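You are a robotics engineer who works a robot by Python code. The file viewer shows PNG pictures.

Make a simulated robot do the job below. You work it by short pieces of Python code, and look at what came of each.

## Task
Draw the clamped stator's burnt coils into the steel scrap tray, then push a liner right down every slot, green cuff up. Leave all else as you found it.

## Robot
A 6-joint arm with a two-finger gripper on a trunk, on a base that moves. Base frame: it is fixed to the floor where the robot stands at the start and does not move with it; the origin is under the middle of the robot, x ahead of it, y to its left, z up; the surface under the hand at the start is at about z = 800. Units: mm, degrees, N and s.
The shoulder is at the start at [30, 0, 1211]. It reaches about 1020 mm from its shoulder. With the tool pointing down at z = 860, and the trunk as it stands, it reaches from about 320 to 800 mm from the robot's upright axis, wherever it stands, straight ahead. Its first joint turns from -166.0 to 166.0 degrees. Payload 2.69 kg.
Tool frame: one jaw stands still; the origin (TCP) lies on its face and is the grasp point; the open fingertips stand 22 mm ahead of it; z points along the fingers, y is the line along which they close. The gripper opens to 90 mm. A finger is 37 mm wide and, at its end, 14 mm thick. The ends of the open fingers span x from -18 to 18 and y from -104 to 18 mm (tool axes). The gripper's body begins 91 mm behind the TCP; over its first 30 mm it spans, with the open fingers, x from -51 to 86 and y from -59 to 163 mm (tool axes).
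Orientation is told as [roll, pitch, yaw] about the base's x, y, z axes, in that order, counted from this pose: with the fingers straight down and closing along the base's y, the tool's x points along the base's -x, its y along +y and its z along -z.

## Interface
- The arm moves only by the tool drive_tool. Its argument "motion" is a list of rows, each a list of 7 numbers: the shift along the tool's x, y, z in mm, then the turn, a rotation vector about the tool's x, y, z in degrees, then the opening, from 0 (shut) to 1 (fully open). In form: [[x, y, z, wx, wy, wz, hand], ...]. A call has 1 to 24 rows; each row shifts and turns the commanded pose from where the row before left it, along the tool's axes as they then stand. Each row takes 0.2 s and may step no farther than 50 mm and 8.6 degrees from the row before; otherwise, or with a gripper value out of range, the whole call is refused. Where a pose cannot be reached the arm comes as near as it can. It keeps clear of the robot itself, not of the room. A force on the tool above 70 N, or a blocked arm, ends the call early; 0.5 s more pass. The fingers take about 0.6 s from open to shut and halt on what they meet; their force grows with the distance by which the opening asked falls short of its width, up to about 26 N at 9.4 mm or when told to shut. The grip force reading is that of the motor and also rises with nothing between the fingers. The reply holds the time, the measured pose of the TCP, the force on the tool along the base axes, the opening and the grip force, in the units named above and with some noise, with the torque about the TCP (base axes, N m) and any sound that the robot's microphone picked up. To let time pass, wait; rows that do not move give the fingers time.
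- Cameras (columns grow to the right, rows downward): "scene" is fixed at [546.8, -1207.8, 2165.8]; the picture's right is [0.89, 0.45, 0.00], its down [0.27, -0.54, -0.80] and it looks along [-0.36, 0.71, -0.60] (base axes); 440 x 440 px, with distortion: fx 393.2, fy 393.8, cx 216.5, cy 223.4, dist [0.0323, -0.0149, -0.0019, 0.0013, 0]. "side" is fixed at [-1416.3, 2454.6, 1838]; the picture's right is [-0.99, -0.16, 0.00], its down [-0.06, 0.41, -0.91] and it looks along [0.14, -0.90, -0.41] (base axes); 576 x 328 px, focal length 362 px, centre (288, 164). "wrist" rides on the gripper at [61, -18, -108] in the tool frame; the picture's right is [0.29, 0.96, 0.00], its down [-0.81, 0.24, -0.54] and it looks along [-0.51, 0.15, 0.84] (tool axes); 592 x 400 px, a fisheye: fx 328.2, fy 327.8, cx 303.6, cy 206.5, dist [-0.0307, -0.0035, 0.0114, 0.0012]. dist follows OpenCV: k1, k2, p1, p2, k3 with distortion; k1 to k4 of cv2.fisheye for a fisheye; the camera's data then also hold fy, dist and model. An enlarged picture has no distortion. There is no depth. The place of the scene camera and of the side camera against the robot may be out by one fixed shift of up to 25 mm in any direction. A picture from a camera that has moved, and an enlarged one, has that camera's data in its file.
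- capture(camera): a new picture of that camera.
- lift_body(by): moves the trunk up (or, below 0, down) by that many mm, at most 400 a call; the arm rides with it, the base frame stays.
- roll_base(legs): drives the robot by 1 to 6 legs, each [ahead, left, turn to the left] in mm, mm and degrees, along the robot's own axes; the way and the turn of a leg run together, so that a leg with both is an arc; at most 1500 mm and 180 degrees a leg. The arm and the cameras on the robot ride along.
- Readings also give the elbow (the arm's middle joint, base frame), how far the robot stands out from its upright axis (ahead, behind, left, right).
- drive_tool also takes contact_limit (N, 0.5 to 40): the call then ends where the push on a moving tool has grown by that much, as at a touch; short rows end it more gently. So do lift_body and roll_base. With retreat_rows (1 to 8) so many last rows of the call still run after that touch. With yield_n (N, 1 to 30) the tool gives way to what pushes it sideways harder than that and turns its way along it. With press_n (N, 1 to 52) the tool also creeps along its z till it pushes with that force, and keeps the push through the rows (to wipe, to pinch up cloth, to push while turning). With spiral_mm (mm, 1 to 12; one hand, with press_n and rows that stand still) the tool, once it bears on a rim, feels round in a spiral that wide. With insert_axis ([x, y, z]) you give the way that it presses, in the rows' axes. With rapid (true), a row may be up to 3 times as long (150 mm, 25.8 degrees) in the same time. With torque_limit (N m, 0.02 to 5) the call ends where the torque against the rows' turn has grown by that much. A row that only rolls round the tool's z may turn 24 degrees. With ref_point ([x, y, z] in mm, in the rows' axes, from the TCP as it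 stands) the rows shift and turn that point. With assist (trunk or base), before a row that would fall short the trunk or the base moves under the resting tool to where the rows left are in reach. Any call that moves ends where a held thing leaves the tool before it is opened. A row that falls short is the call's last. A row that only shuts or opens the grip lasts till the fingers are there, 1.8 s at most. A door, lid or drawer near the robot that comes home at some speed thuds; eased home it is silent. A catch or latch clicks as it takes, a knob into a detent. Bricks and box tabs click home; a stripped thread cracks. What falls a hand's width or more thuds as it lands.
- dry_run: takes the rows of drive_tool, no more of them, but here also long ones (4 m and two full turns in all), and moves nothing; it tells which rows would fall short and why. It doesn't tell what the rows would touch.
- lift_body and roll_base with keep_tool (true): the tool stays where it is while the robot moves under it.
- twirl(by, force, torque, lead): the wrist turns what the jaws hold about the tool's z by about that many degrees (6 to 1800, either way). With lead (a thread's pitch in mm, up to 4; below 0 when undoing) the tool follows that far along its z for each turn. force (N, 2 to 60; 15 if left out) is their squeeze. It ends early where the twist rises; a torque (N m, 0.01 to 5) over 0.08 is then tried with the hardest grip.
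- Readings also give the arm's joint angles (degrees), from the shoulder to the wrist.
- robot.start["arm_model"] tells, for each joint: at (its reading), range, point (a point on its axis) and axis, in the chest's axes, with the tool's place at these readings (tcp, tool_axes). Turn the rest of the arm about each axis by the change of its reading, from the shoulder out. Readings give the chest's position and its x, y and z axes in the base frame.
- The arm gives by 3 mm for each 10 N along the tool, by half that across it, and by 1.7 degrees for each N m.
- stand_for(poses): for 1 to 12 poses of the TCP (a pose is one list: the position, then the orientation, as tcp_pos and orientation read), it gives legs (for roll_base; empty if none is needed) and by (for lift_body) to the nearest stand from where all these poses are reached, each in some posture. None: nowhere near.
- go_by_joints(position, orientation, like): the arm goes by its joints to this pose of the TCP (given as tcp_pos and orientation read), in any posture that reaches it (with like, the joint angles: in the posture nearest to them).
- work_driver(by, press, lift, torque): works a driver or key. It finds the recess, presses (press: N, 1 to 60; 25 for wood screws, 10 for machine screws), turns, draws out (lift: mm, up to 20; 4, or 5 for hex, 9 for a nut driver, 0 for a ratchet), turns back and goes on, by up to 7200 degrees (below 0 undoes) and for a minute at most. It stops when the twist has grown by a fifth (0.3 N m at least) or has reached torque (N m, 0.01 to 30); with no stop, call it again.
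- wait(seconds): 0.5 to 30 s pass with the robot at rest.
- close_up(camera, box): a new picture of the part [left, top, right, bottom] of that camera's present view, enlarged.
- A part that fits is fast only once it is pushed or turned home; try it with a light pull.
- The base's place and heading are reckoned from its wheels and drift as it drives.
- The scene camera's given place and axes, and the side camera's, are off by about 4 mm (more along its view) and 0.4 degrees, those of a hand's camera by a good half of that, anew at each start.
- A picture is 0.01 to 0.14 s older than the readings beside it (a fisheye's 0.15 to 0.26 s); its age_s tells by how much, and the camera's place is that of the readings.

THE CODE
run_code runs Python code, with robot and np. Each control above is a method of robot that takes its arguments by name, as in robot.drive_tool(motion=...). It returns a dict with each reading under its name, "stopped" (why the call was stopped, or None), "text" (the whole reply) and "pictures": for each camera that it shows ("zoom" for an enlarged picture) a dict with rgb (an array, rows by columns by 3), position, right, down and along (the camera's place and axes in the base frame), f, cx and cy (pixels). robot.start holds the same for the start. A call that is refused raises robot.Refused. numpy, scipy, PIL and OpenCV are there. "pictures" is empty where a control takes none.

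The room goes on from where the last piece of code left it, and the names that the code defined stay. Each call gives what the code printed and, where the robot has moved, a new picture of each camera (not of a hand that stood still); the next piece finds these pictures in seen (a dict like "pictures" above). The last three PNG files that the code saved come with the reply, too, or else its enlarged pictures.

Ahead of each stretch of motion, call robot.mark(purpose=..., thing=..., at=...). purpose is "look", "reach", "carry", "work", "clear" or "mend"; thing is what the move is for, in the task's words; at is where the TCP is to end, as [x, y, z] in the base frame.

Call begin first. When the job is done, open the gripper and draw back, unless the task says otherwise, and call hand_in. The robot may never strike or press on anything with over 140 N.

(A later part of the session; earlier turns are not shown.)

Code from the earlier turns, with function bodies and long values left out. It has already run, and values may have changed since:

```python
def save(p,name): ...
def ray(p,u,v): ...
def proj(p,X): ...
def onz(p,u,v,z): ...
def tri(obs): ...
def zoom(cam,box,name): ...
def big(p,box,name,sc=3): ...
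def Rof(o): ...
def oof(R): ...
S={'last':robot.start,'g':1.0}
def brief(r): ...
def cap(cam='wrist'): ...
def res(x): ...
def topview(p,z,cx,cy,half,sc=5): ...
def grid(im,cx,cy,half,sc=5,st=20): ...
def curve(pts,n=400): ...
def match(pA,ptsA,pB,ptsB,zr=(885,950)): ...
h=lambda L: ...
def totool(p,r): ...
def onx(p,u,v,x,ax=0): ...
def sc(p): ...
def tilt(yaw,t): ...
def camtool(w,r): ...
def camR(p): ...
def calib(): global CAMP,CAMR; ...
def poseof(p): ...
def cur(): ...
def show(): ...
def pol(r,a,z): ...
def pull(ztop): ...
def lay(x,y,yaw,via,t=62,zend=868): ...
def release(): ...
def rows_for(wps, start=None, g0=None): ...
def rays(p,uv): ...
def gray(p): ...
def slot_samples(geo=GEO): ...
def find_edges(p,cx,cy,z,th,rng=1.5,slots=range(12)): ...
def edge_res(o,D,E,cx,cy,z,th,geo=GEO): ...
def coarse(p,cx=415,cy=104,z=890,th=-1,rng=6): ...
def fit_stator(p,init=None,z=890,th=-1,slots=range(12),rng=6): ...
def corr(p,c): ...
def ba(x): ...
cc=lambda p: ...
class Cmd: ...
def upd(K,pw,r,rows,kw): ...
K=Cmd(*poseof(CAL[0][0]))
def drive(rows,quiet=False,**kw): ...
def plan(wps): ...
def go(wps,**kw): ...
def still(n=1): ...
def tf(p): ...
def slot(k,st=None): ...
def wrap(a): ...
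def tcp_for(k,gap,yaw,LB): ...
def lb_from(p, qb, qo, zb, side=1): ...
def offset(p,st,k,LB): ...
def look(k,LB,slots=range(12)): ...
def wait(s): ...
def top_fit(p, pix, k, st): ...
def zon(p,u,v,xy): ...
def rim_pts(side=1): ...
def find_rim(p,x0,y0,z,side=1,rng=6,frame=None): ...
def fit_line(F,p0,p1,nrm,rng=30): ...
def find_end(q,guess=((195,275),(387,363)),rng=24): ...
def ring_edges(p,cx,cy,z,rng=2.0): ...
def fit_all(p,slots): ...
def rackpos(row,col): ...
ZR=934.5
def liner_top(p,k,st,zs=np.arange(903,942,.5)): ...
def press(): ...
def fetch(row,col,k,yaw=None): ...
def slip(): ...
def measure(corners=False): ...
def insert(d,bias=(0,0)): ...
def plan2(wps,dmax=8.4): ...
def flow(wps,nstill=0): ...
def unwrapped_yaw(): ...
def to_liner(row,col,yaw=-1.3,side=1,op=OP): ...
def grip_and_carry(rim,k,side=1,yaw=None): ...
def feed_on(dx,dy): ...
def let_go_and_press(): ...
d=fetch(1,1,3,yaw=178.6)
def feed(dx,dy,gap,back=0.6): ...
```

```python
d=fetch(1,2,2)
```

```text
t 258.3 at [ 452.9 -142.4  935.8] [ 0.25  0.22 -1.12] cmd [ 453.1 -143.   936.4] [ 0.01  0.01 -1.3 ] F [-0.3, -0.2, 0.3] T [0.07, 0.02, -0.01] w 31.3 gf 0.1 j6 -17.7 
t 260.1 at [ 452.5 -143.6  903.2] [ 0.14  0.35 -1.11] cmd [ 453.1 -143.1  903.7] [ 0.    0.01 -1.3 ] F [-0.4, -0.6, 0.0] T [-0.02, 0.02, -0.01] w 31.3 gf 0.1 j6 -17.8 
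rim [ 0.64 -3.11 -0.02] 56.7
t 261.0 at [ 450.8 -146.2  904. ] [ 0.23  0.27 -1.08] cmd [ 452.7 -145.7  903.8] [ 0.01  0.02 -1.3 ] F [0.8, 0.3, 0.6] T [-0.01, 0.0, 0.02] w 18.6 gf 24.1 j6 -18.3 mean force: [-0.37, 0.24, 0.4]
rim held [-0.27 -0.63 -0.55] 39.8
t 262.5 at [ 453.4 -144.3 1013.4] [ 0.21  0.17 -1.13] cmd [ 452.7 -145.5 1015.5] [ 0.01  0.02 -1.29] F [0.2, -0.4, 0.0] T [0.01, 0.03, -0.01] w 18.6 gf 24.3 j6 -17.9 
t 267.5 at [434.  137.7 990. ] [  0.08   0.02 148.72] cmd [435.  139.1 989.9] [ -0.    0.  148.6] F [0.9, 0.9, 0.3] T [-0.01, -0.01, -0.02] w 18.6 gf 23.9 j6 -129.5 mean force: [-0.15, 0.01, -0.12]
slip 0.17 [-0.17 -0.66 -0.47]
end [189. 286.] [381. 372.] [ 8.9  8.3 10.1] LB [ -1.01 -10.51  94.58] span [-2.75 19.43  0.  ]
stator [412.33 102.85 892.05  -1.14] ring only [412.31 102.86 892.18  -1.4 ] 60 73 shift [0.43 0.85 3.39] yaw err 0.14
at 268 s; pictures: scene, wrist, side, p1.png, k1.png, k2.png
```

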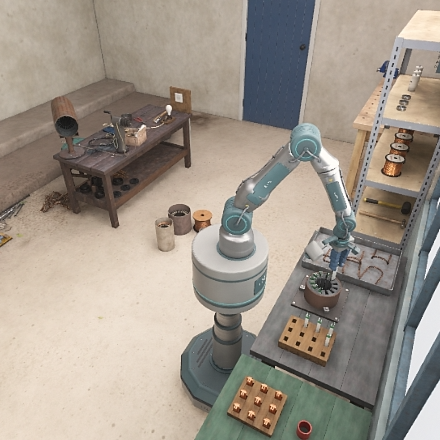

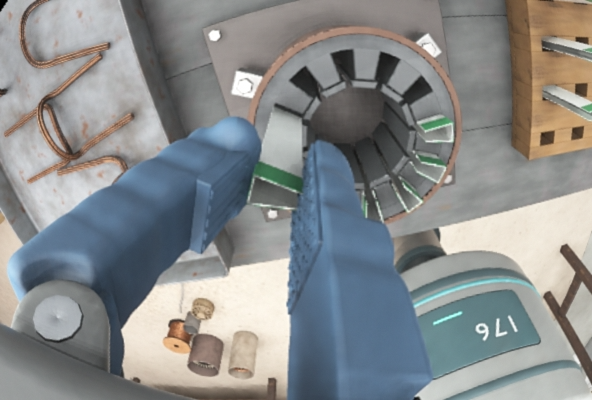

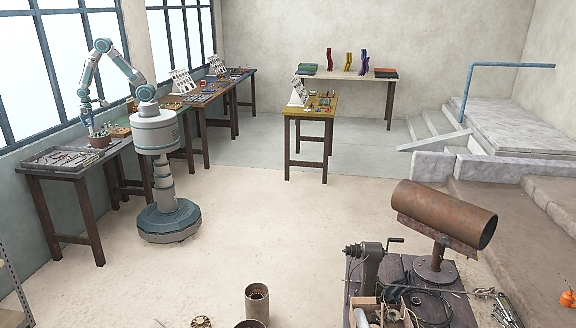

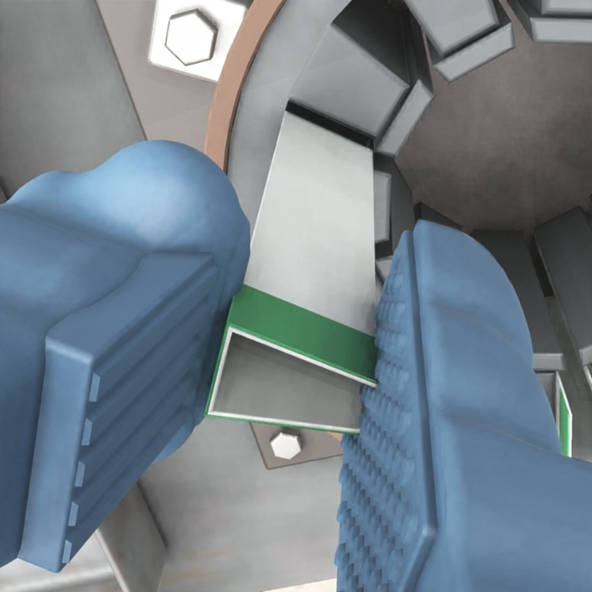

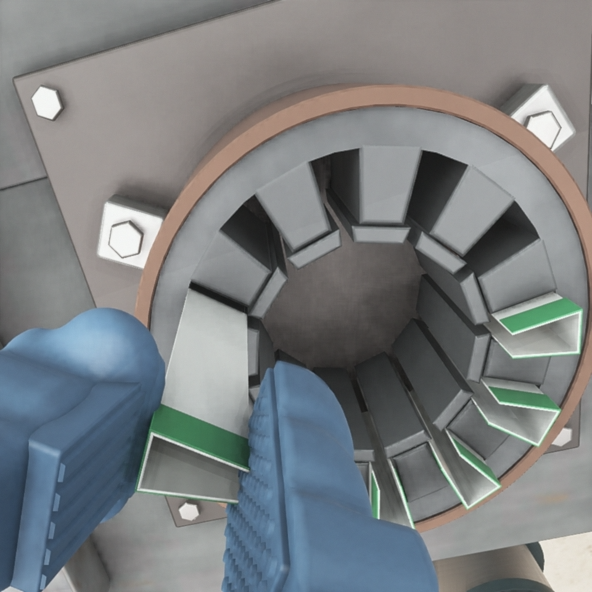

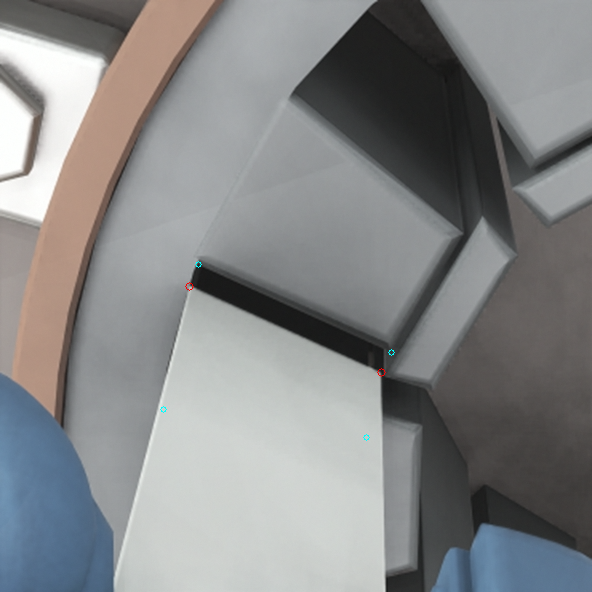

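```python
ok=insert(d*[0.8,0.7,1])
```

```text
t 269.1 at [434.8 136.8 985.8] [  0.02   0.02 148.55] cmd [434.9 138.2 985.8] [ -0.    0.  148.6] F [0.6, -0.5, 0.4] T [-0.03, -0.01, -0.01] w 18.6 gf 24.1 j6 -129.6 stopped in row 6: the force on the tool changed by as much as was asked; the commanded pose now lies on the row's line, as far along as the tool got
STOPPED
stator [412.44 104.13 891.57  -1.25] ring only [412.4  104.1  891.61  -1.4 ] 61 73 shift [-1.25 -0.58 -0.35] yaw err 0.2
at 269 s; pictures: scene, wrist, side, k1.png, k2.png
```

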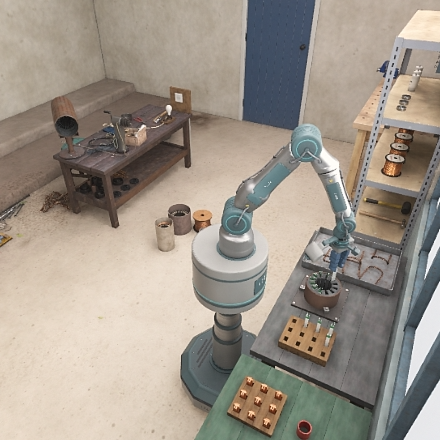

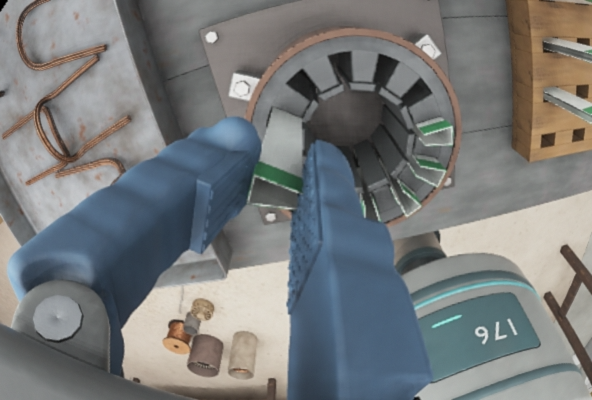

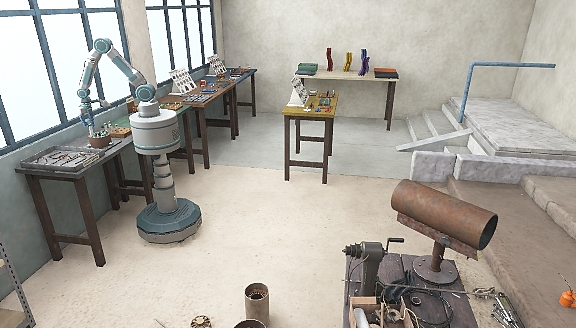

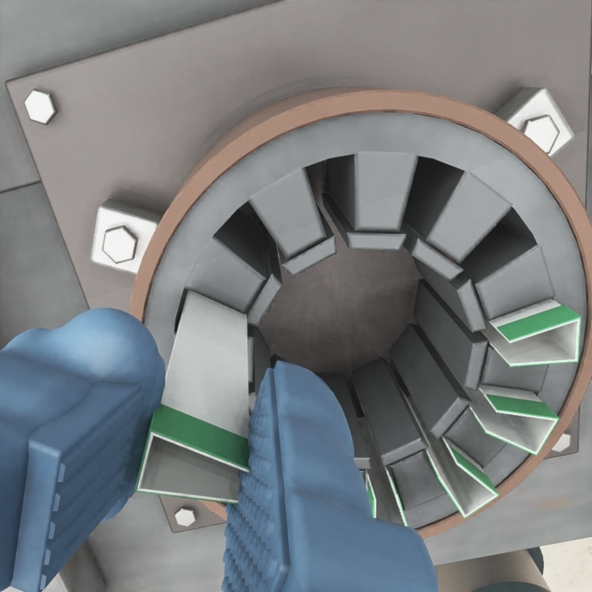

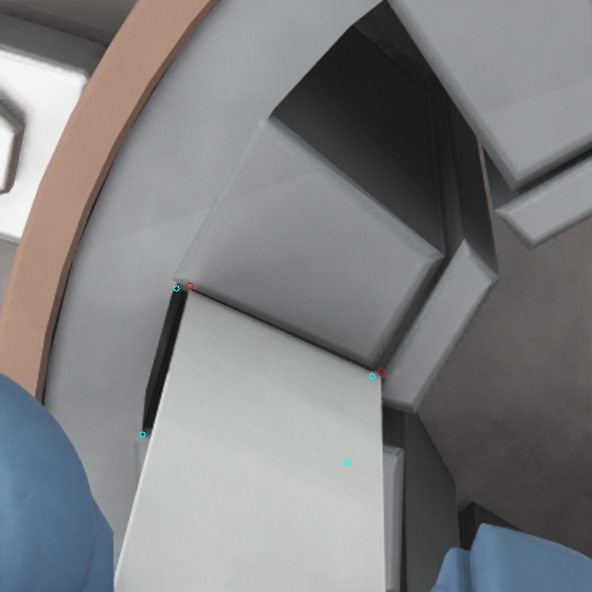

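```python
def refeed(dx,dy):
    g=S['g']; P=K.P+K.R@[dx,dy,0]
    robot.mark(purpose='work',thing='liner',at=[P[0],P[1],ZR])
    n=4; rest=K.P[2]-ZR+0.4-1.2*n; m=int(np.ceil(rest/5)); dn=K.R.T@[0,0,-1]
    rows=[[dx,dy,-0.4,0,0,0,g]]+[[*(dn*1.2),0,0,0,g]]*n+[[*(dn*rest/m),0,0,0,g]]*m
    r=drive([[float(v) for v in w] for w in rows],contact_limit=5)
    if r['stopped'] and cur()[0][2]>945:
        print('STOPPED'); measure(); return False
    return let_go_and_press()
ok=refeed(-1.05,-0.55)
```

```text
t 272.5 at [434.6 139.5 935.2] [  0.09  -0.04 148.62] cmd [434.4 139.3 934.8] [  0.   -0.  148.6] F [1.2, 1.1, -0.9] T [0.04, -0.05, 0.02] w 18.6 gf 24.4 j6 -129.3 
t 273.5 at [434.5 138.5 935.2] [  0.01   0.1  148.7 ] cmd [433.9 138.4 934.9] [  0.    0.  148.6] F [1.6, 0.0, 0.0] T [0.0, -0.03, -0.04] w 31.6 gf 0.0 j6 -129.4 
top [42.7, 908.5, 1.0, -0.4] [413.5 105.  891.6  -1.1] 46 57
t 274.6 at [442.5 152.6 934.5] [  0.1    0.04 148.72] cmd [443.2 153.7 934.9] [  0.    0.  148.6] F [0.0, -0.3, -0.1] T [-0.01, 0.02, 0.0] w 31.6 gf 0.1 j6 -127.8 
t 276.2 at [443.  153.6 931.6] [  0.01   0.11 148.75] cmd [443.2 153.7 931.6] [  0.     0.   148.61] F [0.4, -0.3, 1.2] T [-0.03, -0.03, 0.02] w 31.6 gf 0.0 j6 -127.8 stopped in row 6: the force on the tool changed by as much as was asked; the commanded pose now lies on the row's line, as far along as the tool got
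pressed at 931.8 931.6
at 276 s; pictures: scene, wrist, side, k1.png
```

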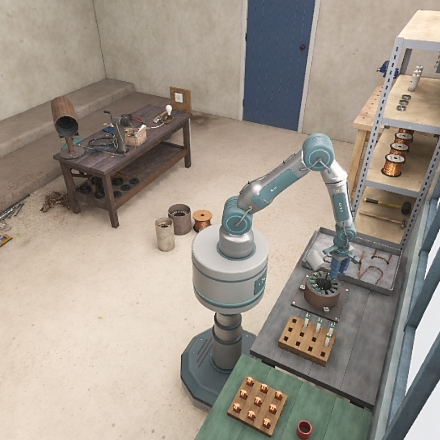

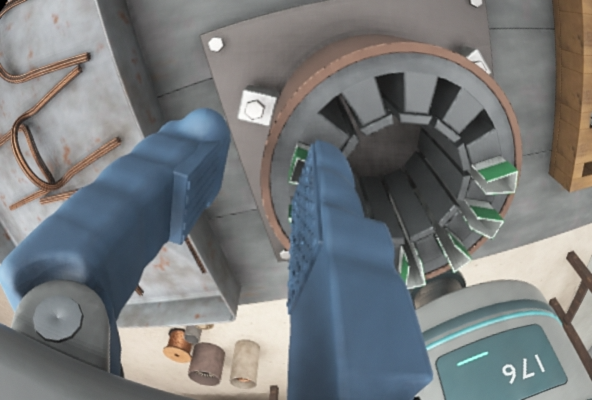

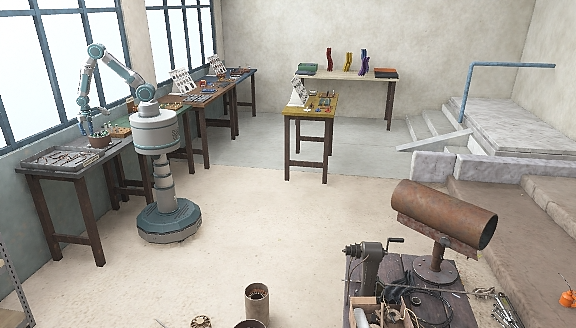

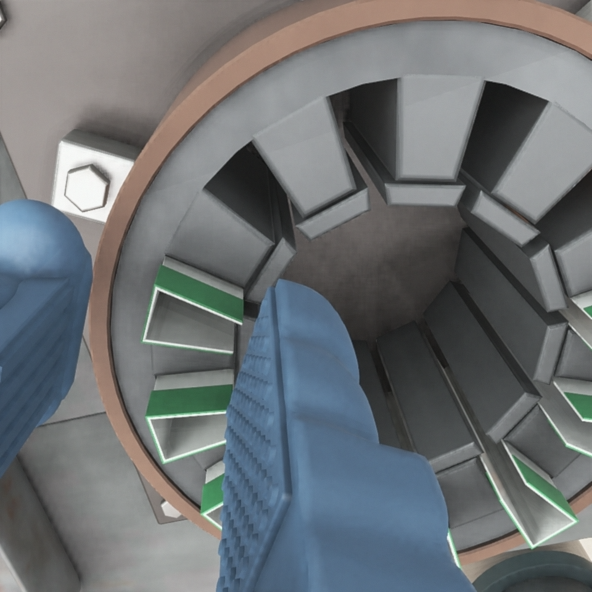

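```python
_tcp_for=tcp_for
def tcp_for(k,gap,yaw,LB): return _tcp_for(k,gap,yaw,LB)+[-0.3,-0.9,0]
def shaped(d):
    b=K.R@[d[0],d[1],0]; print('base shift',b.round(2))
    if b[1]<-0.7: b[1]=min(b[1]+1.2,-0.3)
    elif b[1]<0: b[1]=0
    b[0]*=0.8
    t=K.R.T@b; return np.array([t[0],t[1],d[2]])
d=fetch(1,3,1)
print(shaped(d))
```

```text
t 281.6 at [ 504.5 -144.7  937.2] [ 0.04  0.03 -1.32] cmd [ 503.2 -144.2  937.1] [ 0.   0.  -1.3] F [-0.2, -0.2, -0.5] T [0.03, -0.02, -0.04] w 31.6 gf 0.0 j6 -15.8 
t 283.4 at [ 502.7 -143.7  902.6] [ 0.11  0.07 -1.28] cmd [ 503.1 -144.1  903.6] [ 0.   0.  -1.3] F [0.0, -0.7, -0.6] T [-0.02, 0.02, 0.02] w 31.6 gf 0.1 j6 -15.9 
rim [ 2.1  -3.3  -0.09] 48.4
t 284.3 at [ 501.6 -146.7  904.7] [ 0.25  0.05 -1.3 ] cmd [ 501.4 -146.8  903.8] [ 0.01  0.   -1.3 ] F [0.4, -0.4, -0.1] T [0.03, 0.0, -0.01] w 18.5 gf 24.6 j6 -16.5 mean force: [0.16, 0.38, 0.08]
rim held [-0.34 -0.56 -0.48] 38.6
t 285.8 at [ 500.6 -147.6 1017. ] [ 0.11  0.03 -1.3 ] cmd [ 501.3 -146.9 1016.2] [ 0.01  0.   -1.3 ] F [0.5, -1.1, -0.2] T [-0.03, 0.0, -0.02] w 18.5 gf 24.3 j6 -16.3 
t 291.2 at [448.1 121.5 989.6] [  0.12   0.1  118.4 ] cmd [448.8 122.7 990.1] [  0.     0.   118.59] F [-0.2, 0.2, 0.6] T [0.01, -0.02, 0.0] w 18.5 gf 23.8 j6 -101.6 mean force: [0.0, -0.08, -0.16]
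slip 1.21 [ 0.38 -0.59 -0.4 ]
end [194. 274.] [384. 361.] [9.5 8.1 9.2] LB [ -0.24 -10.41  96.  ] span [-2.78 19.38  0.  ]
stator [412.84 103.2  891.75  -1.18] ring only [412.81 103.18 891.76  -1.4 ] 60 58 shift [-0.96 -0.57  1.77] yaw err 0.42
base shift [ 0.04  1.11 -0.  ]
[-0.96312055 -0.56175492  1.77454025]
at 291 s; pictures: scene, wrist, side, p1.png, k1.png, k2.png
```

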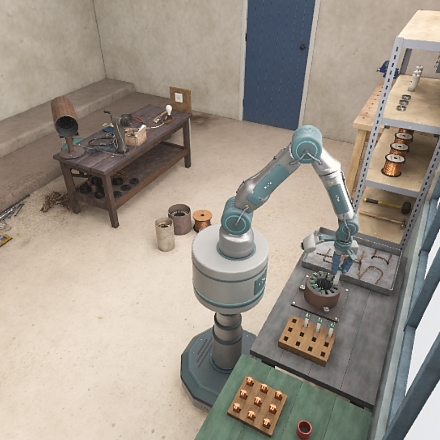

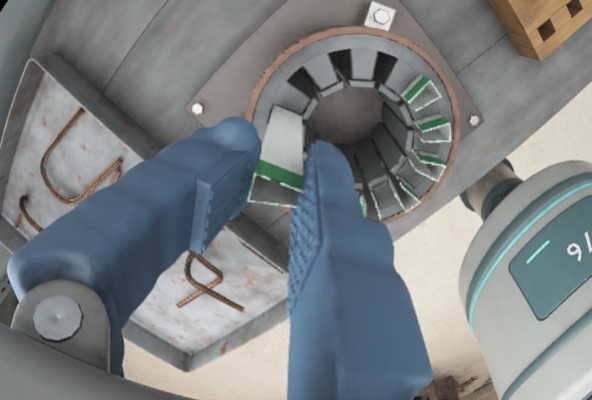

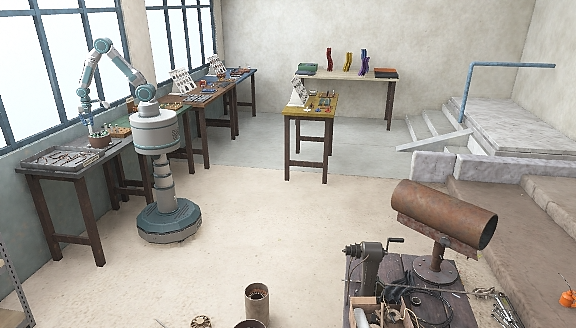

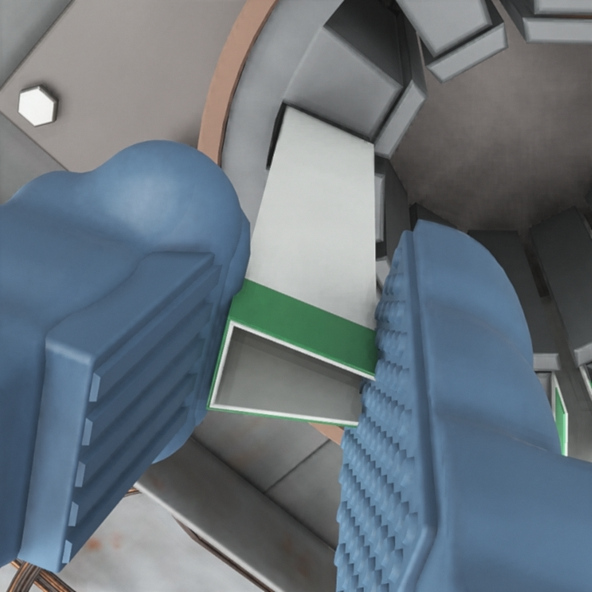

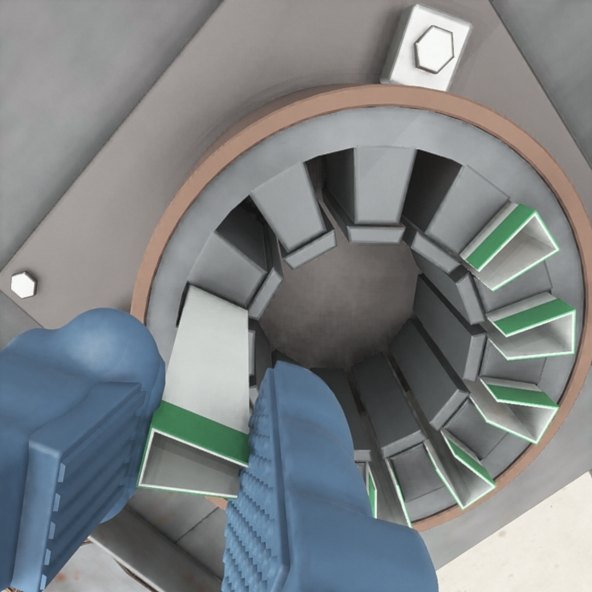

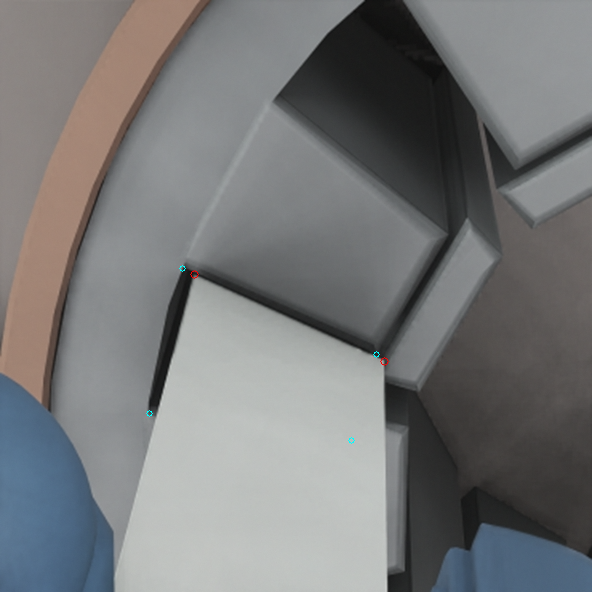

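```python
def insert(d,back=0.0):
    r=feed(d[0],d[1],d[2],back=back)
    if r['stopped'] and cur()[0][2]>945:
        print('STOPPED'); measure(); return False
    return let_go_and_press()
ok=insert(shaped(d))
```

```text
base shift [ 0.04  1.11 -0.  ]
t 294.6 at [448.4 123.8 934.1] [ -0.     0.26 118.51] cmd [448.8 123.8 934.5] [  0.     0.01 118.59] F [3.0, 0.3, 0.6] T [0.04, -0.11, 0.01] w 18.5 gf 24.1 j6 -101.2 
t 295.6 at [447.5 122.7 933.9] [  0.04   0.17 118.44] cmd [447.9 123.3 934.4] [  0.     0.01 118.59] F [0.6, -0.3, 0.6] T [0.0, -0.01, -0.02] w 31.6 gf 0.1 j6 -101.4 
top [46.0, 909.5, 0.5, -0.4] [412.6 104.2 891.2  -1.1] 46 51
t 296.7 at [464.6 130.4 934.9] [  0.07   0.19 118.51] cmd [463.8 131.8 935. ] [  0.     0.01 118.59] F [-0.5, -0.2, -0.4] T [0.01, 0.01, -0.01] w 31.6 gf 0.1 j6 -101.0 
t 298.3 at [465.3 131.3 930.5] [ -0.07   0.13 118.39] cmd [463.9 131.8 930.5] [  0.     0.02 118.58] F [1.0, -0.1, 1.4] T [0.0, -0.02, 0.04] w 31.6 gf 0.0 j6 -101.0 stopped in row 6: the force on the tool changed by as much as was asked; the commanded pose now lies on the row's line, as far along as the tool got
pressed at 931.7 930.5
at 298 s; pictures: scene, wrist, side, k1.png
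```

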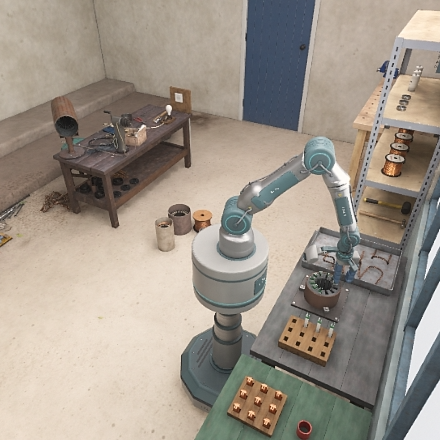

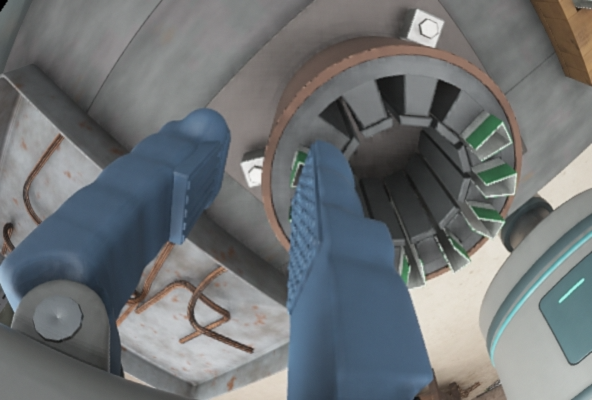

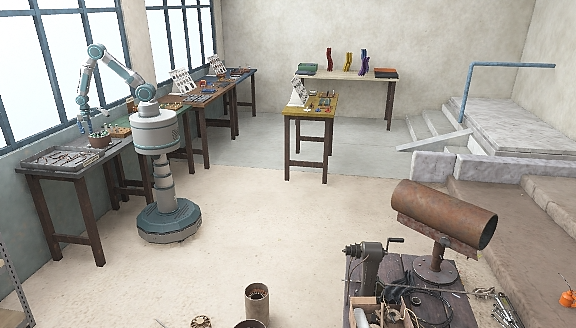

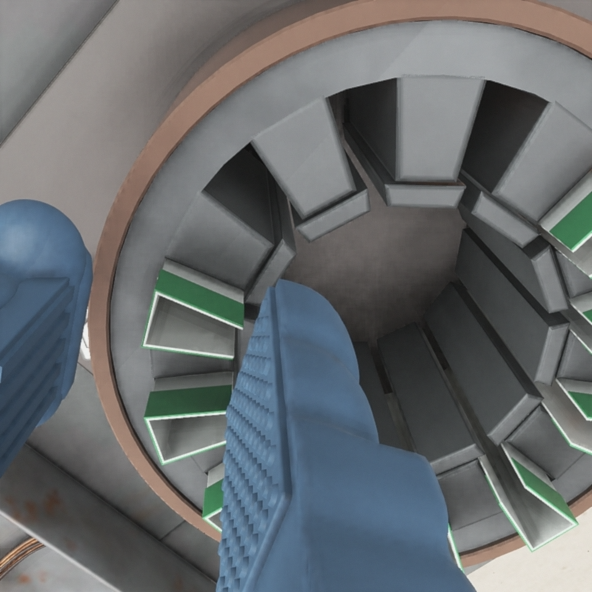

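```python
def tcp_for(k,gap,yaw,LB): return _tcp_for(k,gap+0.5,yaw,LB)+[-0.1,-0.6,0]
d=fetch(0,1,0)
print(shaped(d))
```

```text
t 302.9 at [405.4 -91.7 937.3] [-0.02  0.05 -1.38] cmd [404.4 -91.9 937.1] [-0.   0.  -1.3] F [0.4, 0.3, 0.2] T [-0.01, 0.01, -0.03] w 31.6 gf 0.0 j6 -12.4 
t 304.7 at [405.3 -91.3 903.7] [ 0.03  0.06 -1.34] cmd [404.3 -91.9 903.9] [ 0.   0.  -1.3] F [0.1, -0.3, -0.7] T [-0.01, 0.03, -0.01] w 31.6 gf 0.0 j6 -12.5 
rim [ 2.36 -3.88 -0.11] 46.6
t 305.6 at [403.  -93.4 904.1] [ 0.13  0.09 -1.39] cmd [402.4 -95.  903.9] [ 0.   0.  -1.3] F [-0.3, 0.1, 0.9] T [0.0, -0.02, 0.01] w 18.7 gf 24.3 j6 -13.1 mean force: [0.35, 0.04, -0.36]
rim held [-0.39 -0.59 -0.78] 42.2
t 307.1 at [ 400.8  -94.  1018.2] [ 0.09  0.18 -1.25] cmd [ 402.3  -94.9 1016.4] [ 0.   0.  -1.3] F [0.0, -0.3, -0.7] T [0.01, -0.02, 0.02] w 18.7 gf 24.0 j6 -13.1 
t 311.7 at [453.8 103.3 990.1] [ 0.11  0.18 88.41] cmd [453.5 102.8 990.4] [ 0.    0.   88.59] F [-0.4, 0.4, 0.7] T [0.03, 0.0, 0.03] w 18.7 gf 24.2 j6 -74.1 mean force: [0.31, 0.18, -0.05]
slip 0.09 [-0.33 -0.62 -0.68]
end [190. 287.] [380. 372.] [10.   8.8 10.8] LB [ -1.01 -10.48  94.59] span [-2.66 19.31  0.  ]
stator [413.48 105.44 891.29  -1.25] ring only [413.48 105.44 891.34  -1.4 ] 61 39 shift [-0.6   0.12  4.17] yaw err 0.34
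base shift [-0.1  0.6 -0. ]
[-0.59722175  0.09736454  4.16787443]
at 312 s; pictures: scene, wrist, side, p1.png, k1.png, k2.png
```

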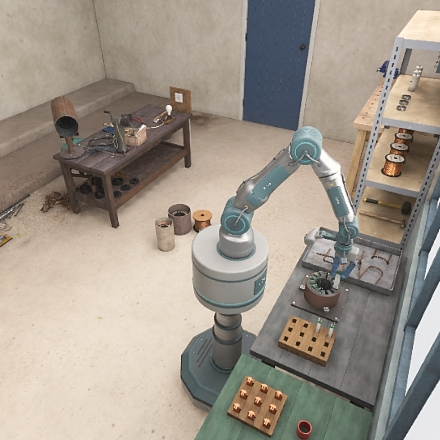

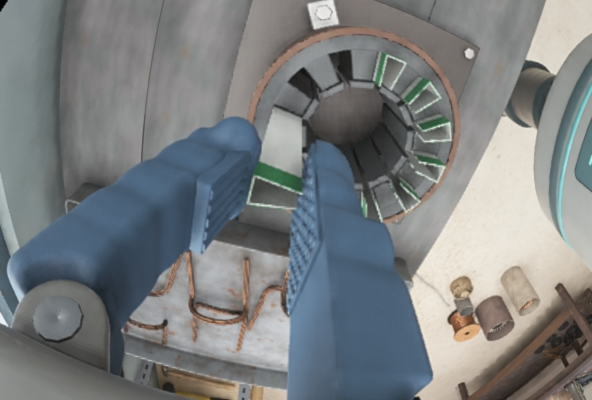

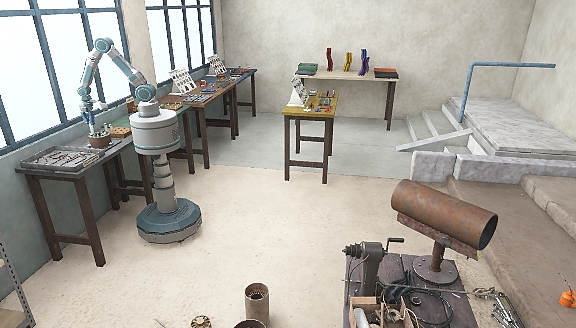

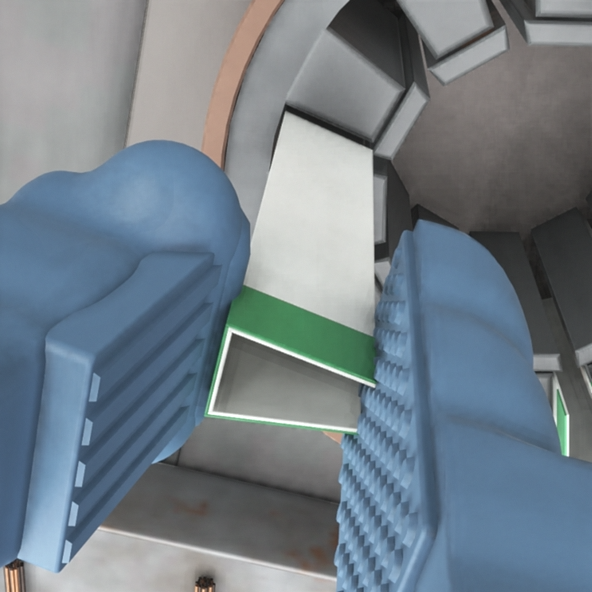

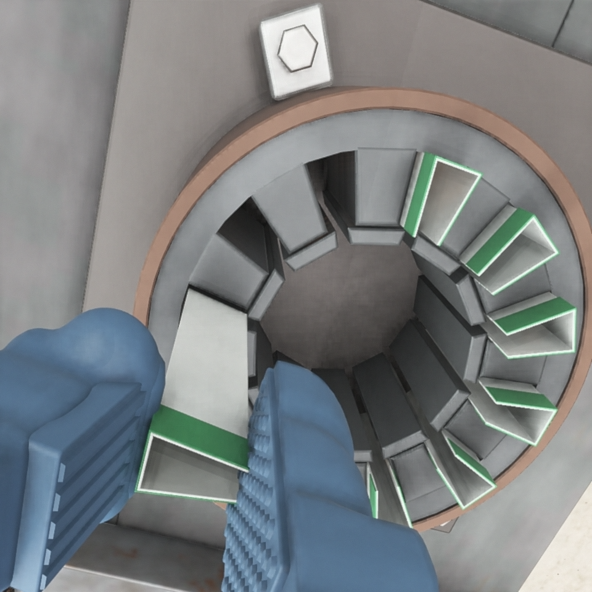

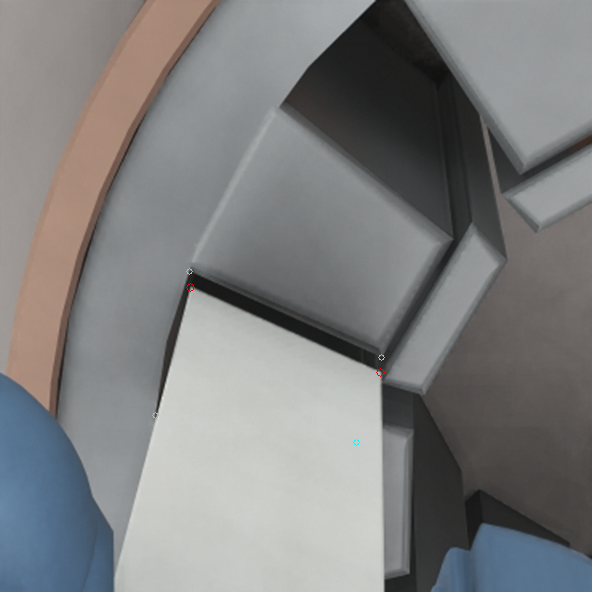

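```python
ok=insert(shaped(d))
if ok:
    d=fetch(0,2,11); print(shaped(d))
```

```text
base shift [-0.1  0.6 -0. ]
t 315.3 at [453.5 104.2 935.9] [ 0.13  0.17 88.38] cmd [453.4 103.5 934.7] [ 0.01  0.01 88.59] F [0.3, -0.5, -0.5] T [-0.03, 0.03, -0.01] w 18.7 gf 24.1 j6 -74.0 
t 316.3 at [452.7 103.5 934.1] [ 0.15  0.27 88.35] cmd [452.5 103.5 934.6] [ 0.01  0.01 88.58] F [-0.1, 0.3, 0.2] T [-0.01, 0.0, -0.01] w 31.4 gf 0.0 j6 -73.7 
top [47.6, 910.0, 1.0, -0.4] [412.8 105.8 891.1  -1.3] 47 32
t 317.3 at [469.7 102.  935.9] [ 0.28  0.15 88.37] cmd [470.4 102.9 935.1] [ 0.01  0.01 88.58] F [-0.4, 0.0, 0.1] T [-0.03, -0.03, -0.06] w 31.4 gf 0.1 j6 -74.7 
t 319.0 at [470.3 102.9 930.7] [ 0.19  0.16 88.48] cmd [470.4 103.  930.7] [ 0.02  0.02 88.58] F [-0.6, -0.8, 0.9] T [-0.04, -0.03, 0.0] w 31.4 gf 0.0 j6 -74.6 stopped in row 6: the force on the tool changed by as much as was asked; the commanded pose now lies on the row's line, as far along as the tool got
pressed at 932.6 930.7
t 323.3 at [456.  -92.2 937.2] [ 0.14 -0.18 -1.24] cmd [454.4 -93.  937.1] [ 0.  -0.  -1.3] F [0.0, 0.2, 0.0] T [-0.01, 0.0, -0.04] w 31.4 gf 0.2 j6 -11.4 
t 325.4 at [455.2 -91.7 904.4] [ 0.14 -0.1  -1.37] cmd [454.3 -92.9 904.1] [ 0.  -0.  -1.3] F [-0.9, 0.2, 0.2] T [0.01, -0.01, 0.01] w 31.4 gf 0.0 j6 -11.5 
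rim [ 1.03 -4.48 -0.69] 37.6
t 326.2 at [455.  -95.3 903. ] [ 0.19 -0.01 -1.3 ] cmd [453.8 -96.7 903.8] [ 0.01 -0.   -1.3 ] F [0.0, -0.1, 0.2] T [-0.04, -0.01, 0.0] w 18.8 gf 23.9 j6 -12.1 mean force: [0.37, 0.54, -0.18]
rim held [ 1.46 -0.57 -0.55] 33.9
t 331.5 at [446.2  86.1 989.5] [ 0.2  -0.12 58.53] cmd [447.9  84.6 989.8] [ 0.  -0.  58.6] F [-0.1, -0.3, 0.4] T [0.0, 0.02, 0.01] w 18.8 gf 23.6 j6 -47.4 mean force: [0.16, -0.08, -0.31]
slip 0.04 [ 1.48 -0.55 -0.64]
end [192. 265.] [384. 350.] [10.5  7.9  9. ] LB [  1.24 -10.75  93.95] span [-2.6  19.33  0.  ]
stator [411.84 104.71 891.79  -1.35] ring only [411.87 104.71 891.84  -1.4 ] 58 28 shift [ 0.89 -1.15  3.73] yaw err 0.12
base shift [ 0.52 -1.36 -0.  ]
[ 0.04014988 -0.50998639  3.73412932]
at 332 s; pictures: scene, wrist, side, p1.png, k1.png, k2.png
```

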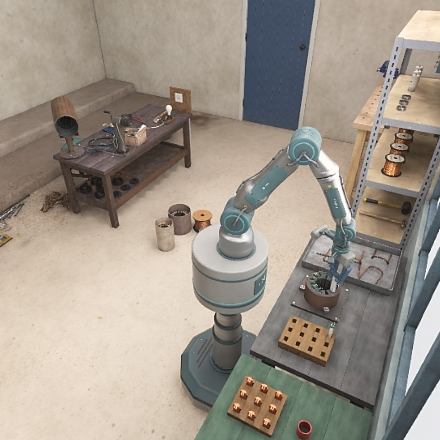

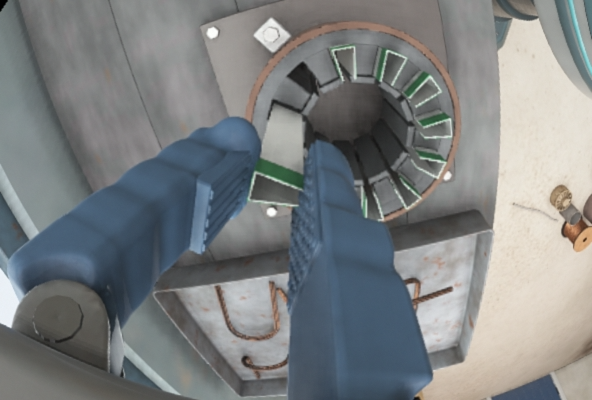

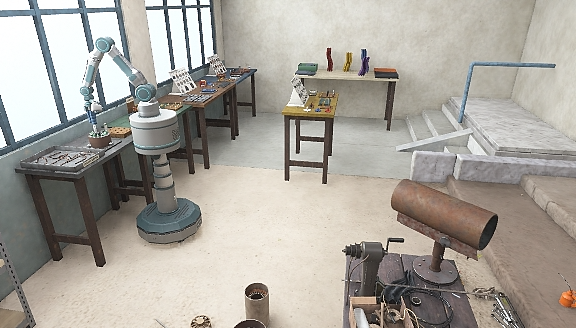

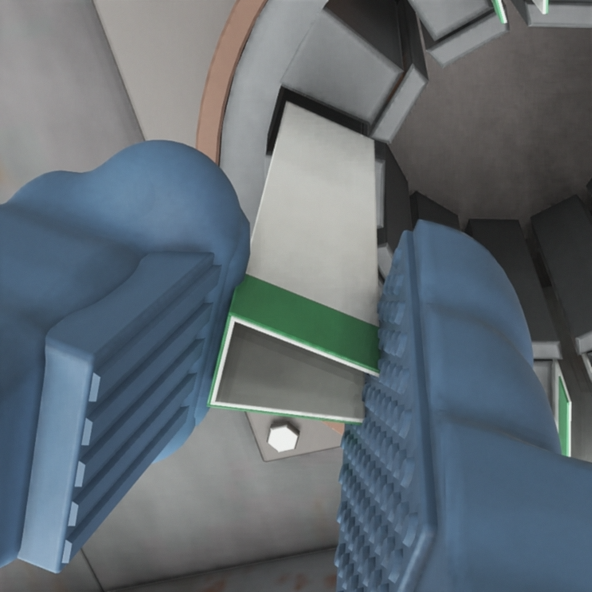

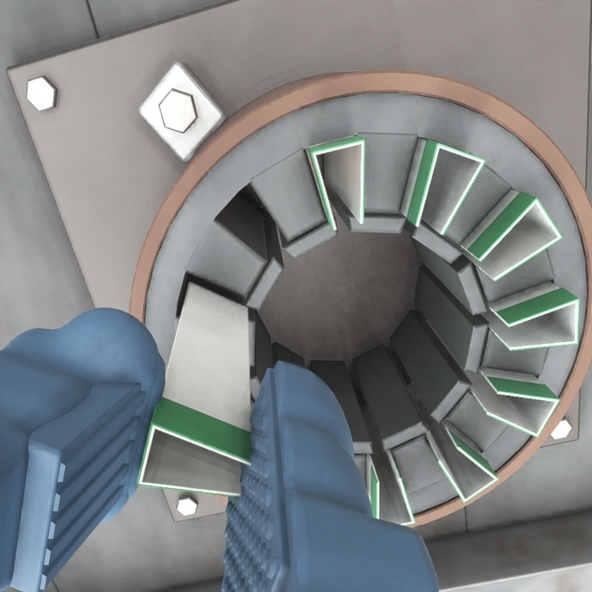

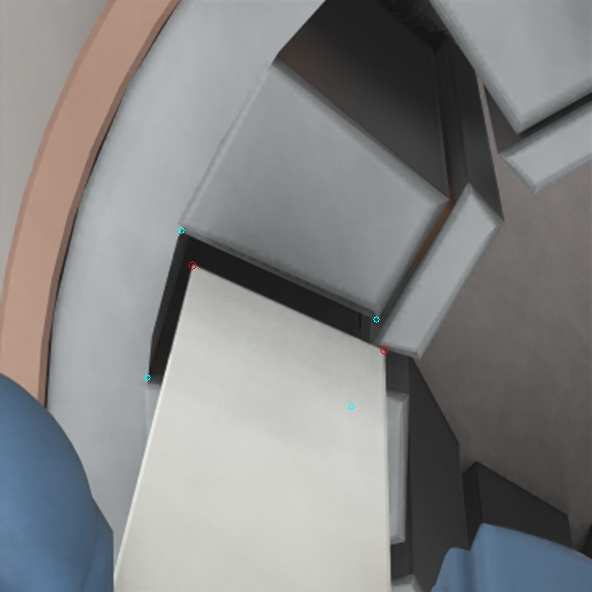

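```python
ok=insert(shaped(d))
```

```text
base shift [ 0.52 -1.36 -0.  ]
t 335.1 at [447.8  83.6 934.2] [ 0.05 -0.2  58.54] cmd [448.3  84.2 934.5] [ 0.   -0.01 58.6 ] F [1.5, -1.0, -0.5] T [-0.04, -0.03, 0.02] w 18.8 gf 24.0 j6 -47.5 
t 336.3 at [447.1  86.  935. ] [ 0.15 -0.14 58.53] cmd [447.4  84.9 934.6] [ 0.01 -0.01 58.6 ] F [-0.3, 0.2, 0.0] T [0.01, 0.0, -0.02] w 31.5 gf 0.1 j6 -47.3 
top [56.3, 910.5, 0.5, -0.4] [412.9 105.9 891.4  -1.3] 43 17
t 337.4 at [463.2  75.4 935.5] [ 0.12 -0.22 58.41] cmd [462.8  75.5 935.1] [ 0.01 -0.01 58.59] F [0.3, 0.2, -0.1] T [-0.02, 0.01, -0.01] w 31.5 gf 0.1 j6 -49.1 
t 339.0 at [463.4  75.5 930.6] [ 0.09 -0.19 58.44] cmd [462.8  75.5 930.6] [ 0.01 -0.02 58.59] F [0.0, 0.1, 1.0] T [0.01, 0.02, 0.02] w 31.5 gf 0.1 j6 -49.0 stopped in row 6: the force on the tool changed by as much as was asked; the commanded pose now lies on the row's line, as far along as the tool got
pressed at 931.9 930.6
at 339 s; pictures: scene, wrist, side, k1.png
```

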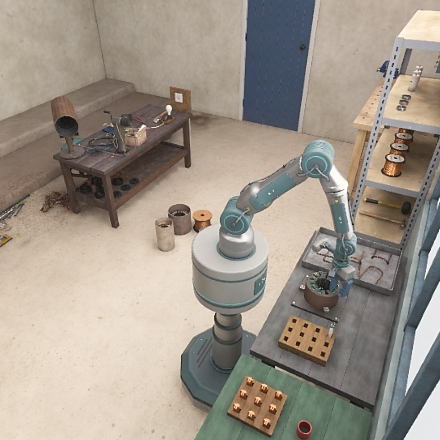

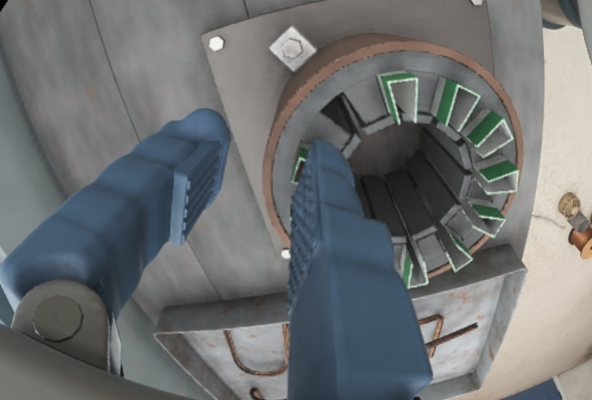

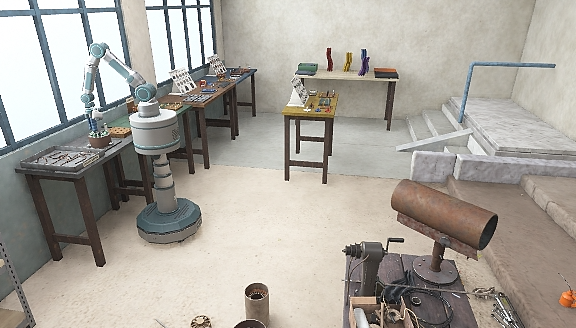

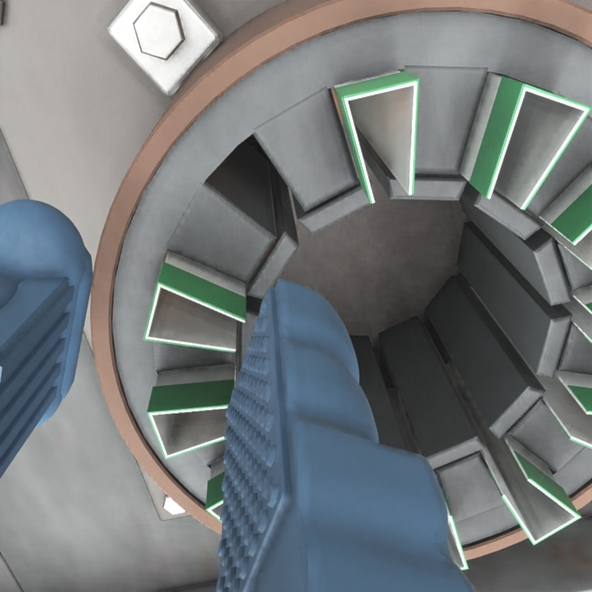

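```python
d=fetch(0,3,10); print(shaped(d))
```

```text
t 342.4 at [504.7 -93.9 936.5] [-0.15 -0.01 -1.07] cmd [504.3 -94.2 936.8] [-0.    0.   -1.29] F [1.1, 0.3, 0.6] T [-0.03, 0.0, -0.01] w 31.5 gf 0.0 j6 -9.6 
t 344.2 at [504.7 -91.8 903.6] [-0.11  0.   -1.08] cmd [504.3 -94.  903.9] [-0.   -0.   -1.29] F [-0.5, 0.0, 0.5] T [0.01, -0.02, 0.0] w 31.5 gf 0.0 j6 -9.5 
rim [ 1.62 -3.98  0.05] 47.1
t 345.1 at [503.1 -96.8 903.8] [-0.08  0.   -1.59] cmd [503.1 -97.3 903.9] [-0.  -0.  -1.3] F [0.4, 0.7, 0.1] T [-0.02, -0.02, 0.0] w 18.8 gf 23.6 j6 -9.5 mean force: [0.52, -0.03, 0.13]
rim held [-0.   -0.59 -0.9 ] 34.7
t 349.6 at [431.5  70.1 991.3] [ 0.09  0.03 28.32] cmd [432.   69.2 990.5] [ 0.    0.   28.59] F [0.1, 0.3, -0.1] T [0.01, 0.02, 0.0] w 18.8 gf 24.0 j6 -18.5 mean force: [0.18, -0.01, -0.01]
slip -0.01 [-0.01 -0.6  -0.95]
end [191. 283.] [383. 369.] [9.3 6.6 5. ] LB [ -0.59 -10.42  94.32] span [-2.67 19.38  0.  ]
stator [413.15 105.39 892.4   -1.5 ] ring only [413.15 105.41 892.38  -1.4 ] 60 10 shift [-0.24 -0.55  4.58] yaw err 0.18
base shift [ 0.48 -0.36 -0.  ]
[-0.33532882 -0.18275702  4.58329749]
at 350 s; pictures: scene, wrist, side, p1.png, k1.png, k2.png
```

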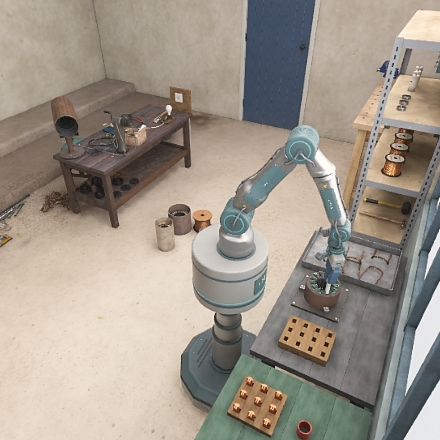

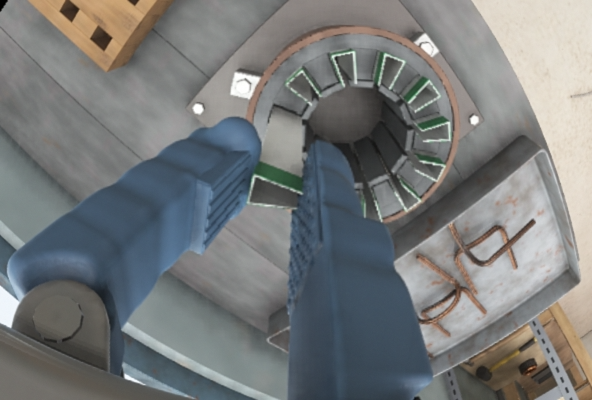

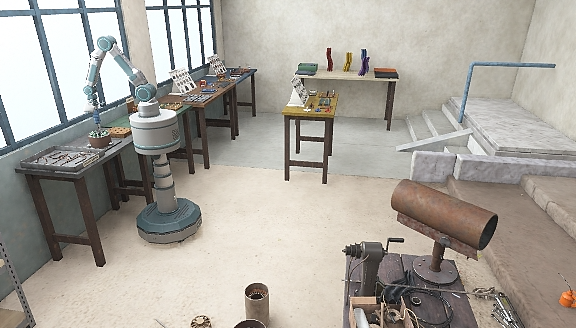

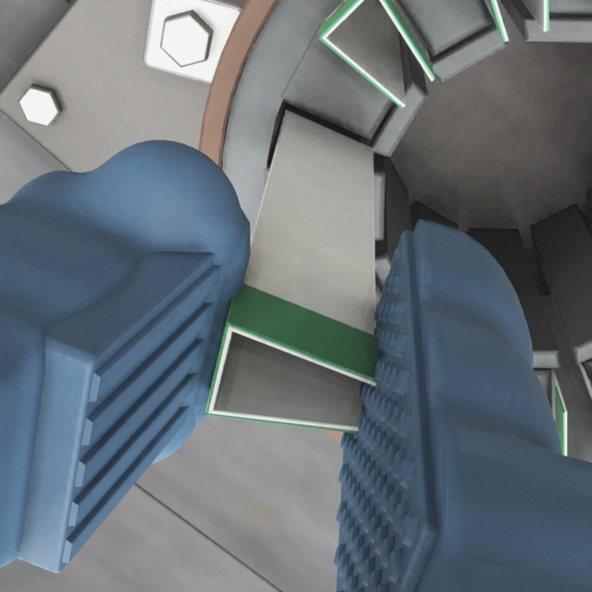

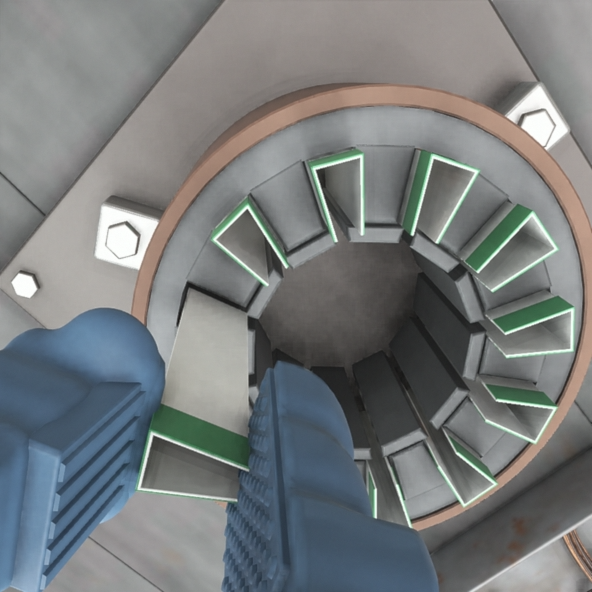

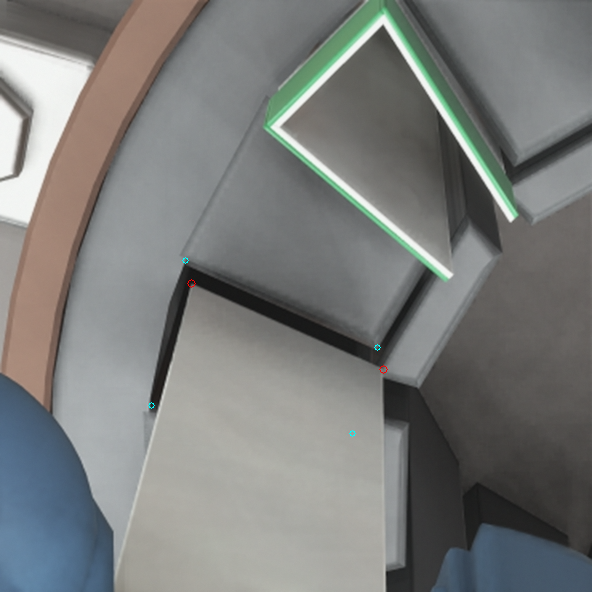

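```python
ok=insert(shaped(d))
```

```text
base shift [ 0.48 -0.36 -0.  ]
t 353.4 at [431.6  69.4 934.5] [ 0.1   0.02 28.33] cmd [432.3  69.2 934.5] [ 0.    0.   28.59] F [0.3, -0.8, 0.0] T [-0.05, -0.04, -0.03] w 18.8 gf 24.0 j6 -18.6 
t 354.6 at [431.5  70.6 935.8] [ 0.08  0.09 28.24] cmd [431.8  70.1 934.7] [ 0.01  0.   28.58] F [-0.5, -0.2, 0.3] T [-0.01, 0.01, -0.04] w 31.6 gf 0.1 j6 -18.3 
top [47.7, 911.0, 0.0, -0.4] [413.4 105.8 891.6  -1.4] 44 0
t 355.6 at [439.4  54.5 937.1] [ 0.11  0.02 28.23] cmd [440.3  54.3 935.3] [ 0.01  0.   28.57] F [0.2, 0.3, 0.8] T [0.04, -0.02, 0.01] w 31.6 gf 0.0 j6 -21.0 
t 357.3 at [440.   53.1 931. ] [ 0.09  0.11 28.28] cmd [440.3  54.2 931. ] [ 0.01  0.01 28.57] F [-0.4, -0.3, -0.2] T [0.01, -0.02, -0.01] w 31.6 gf 0.0 j6 -20.9 stopped in row 6: the force on the tool changed by as much as was asked; the commanded pose now lies on the row's line, as far along as the tool got
pressed at 931.2 931.0
at 357 s; pictures: scene, wrist, side, k1.png
```

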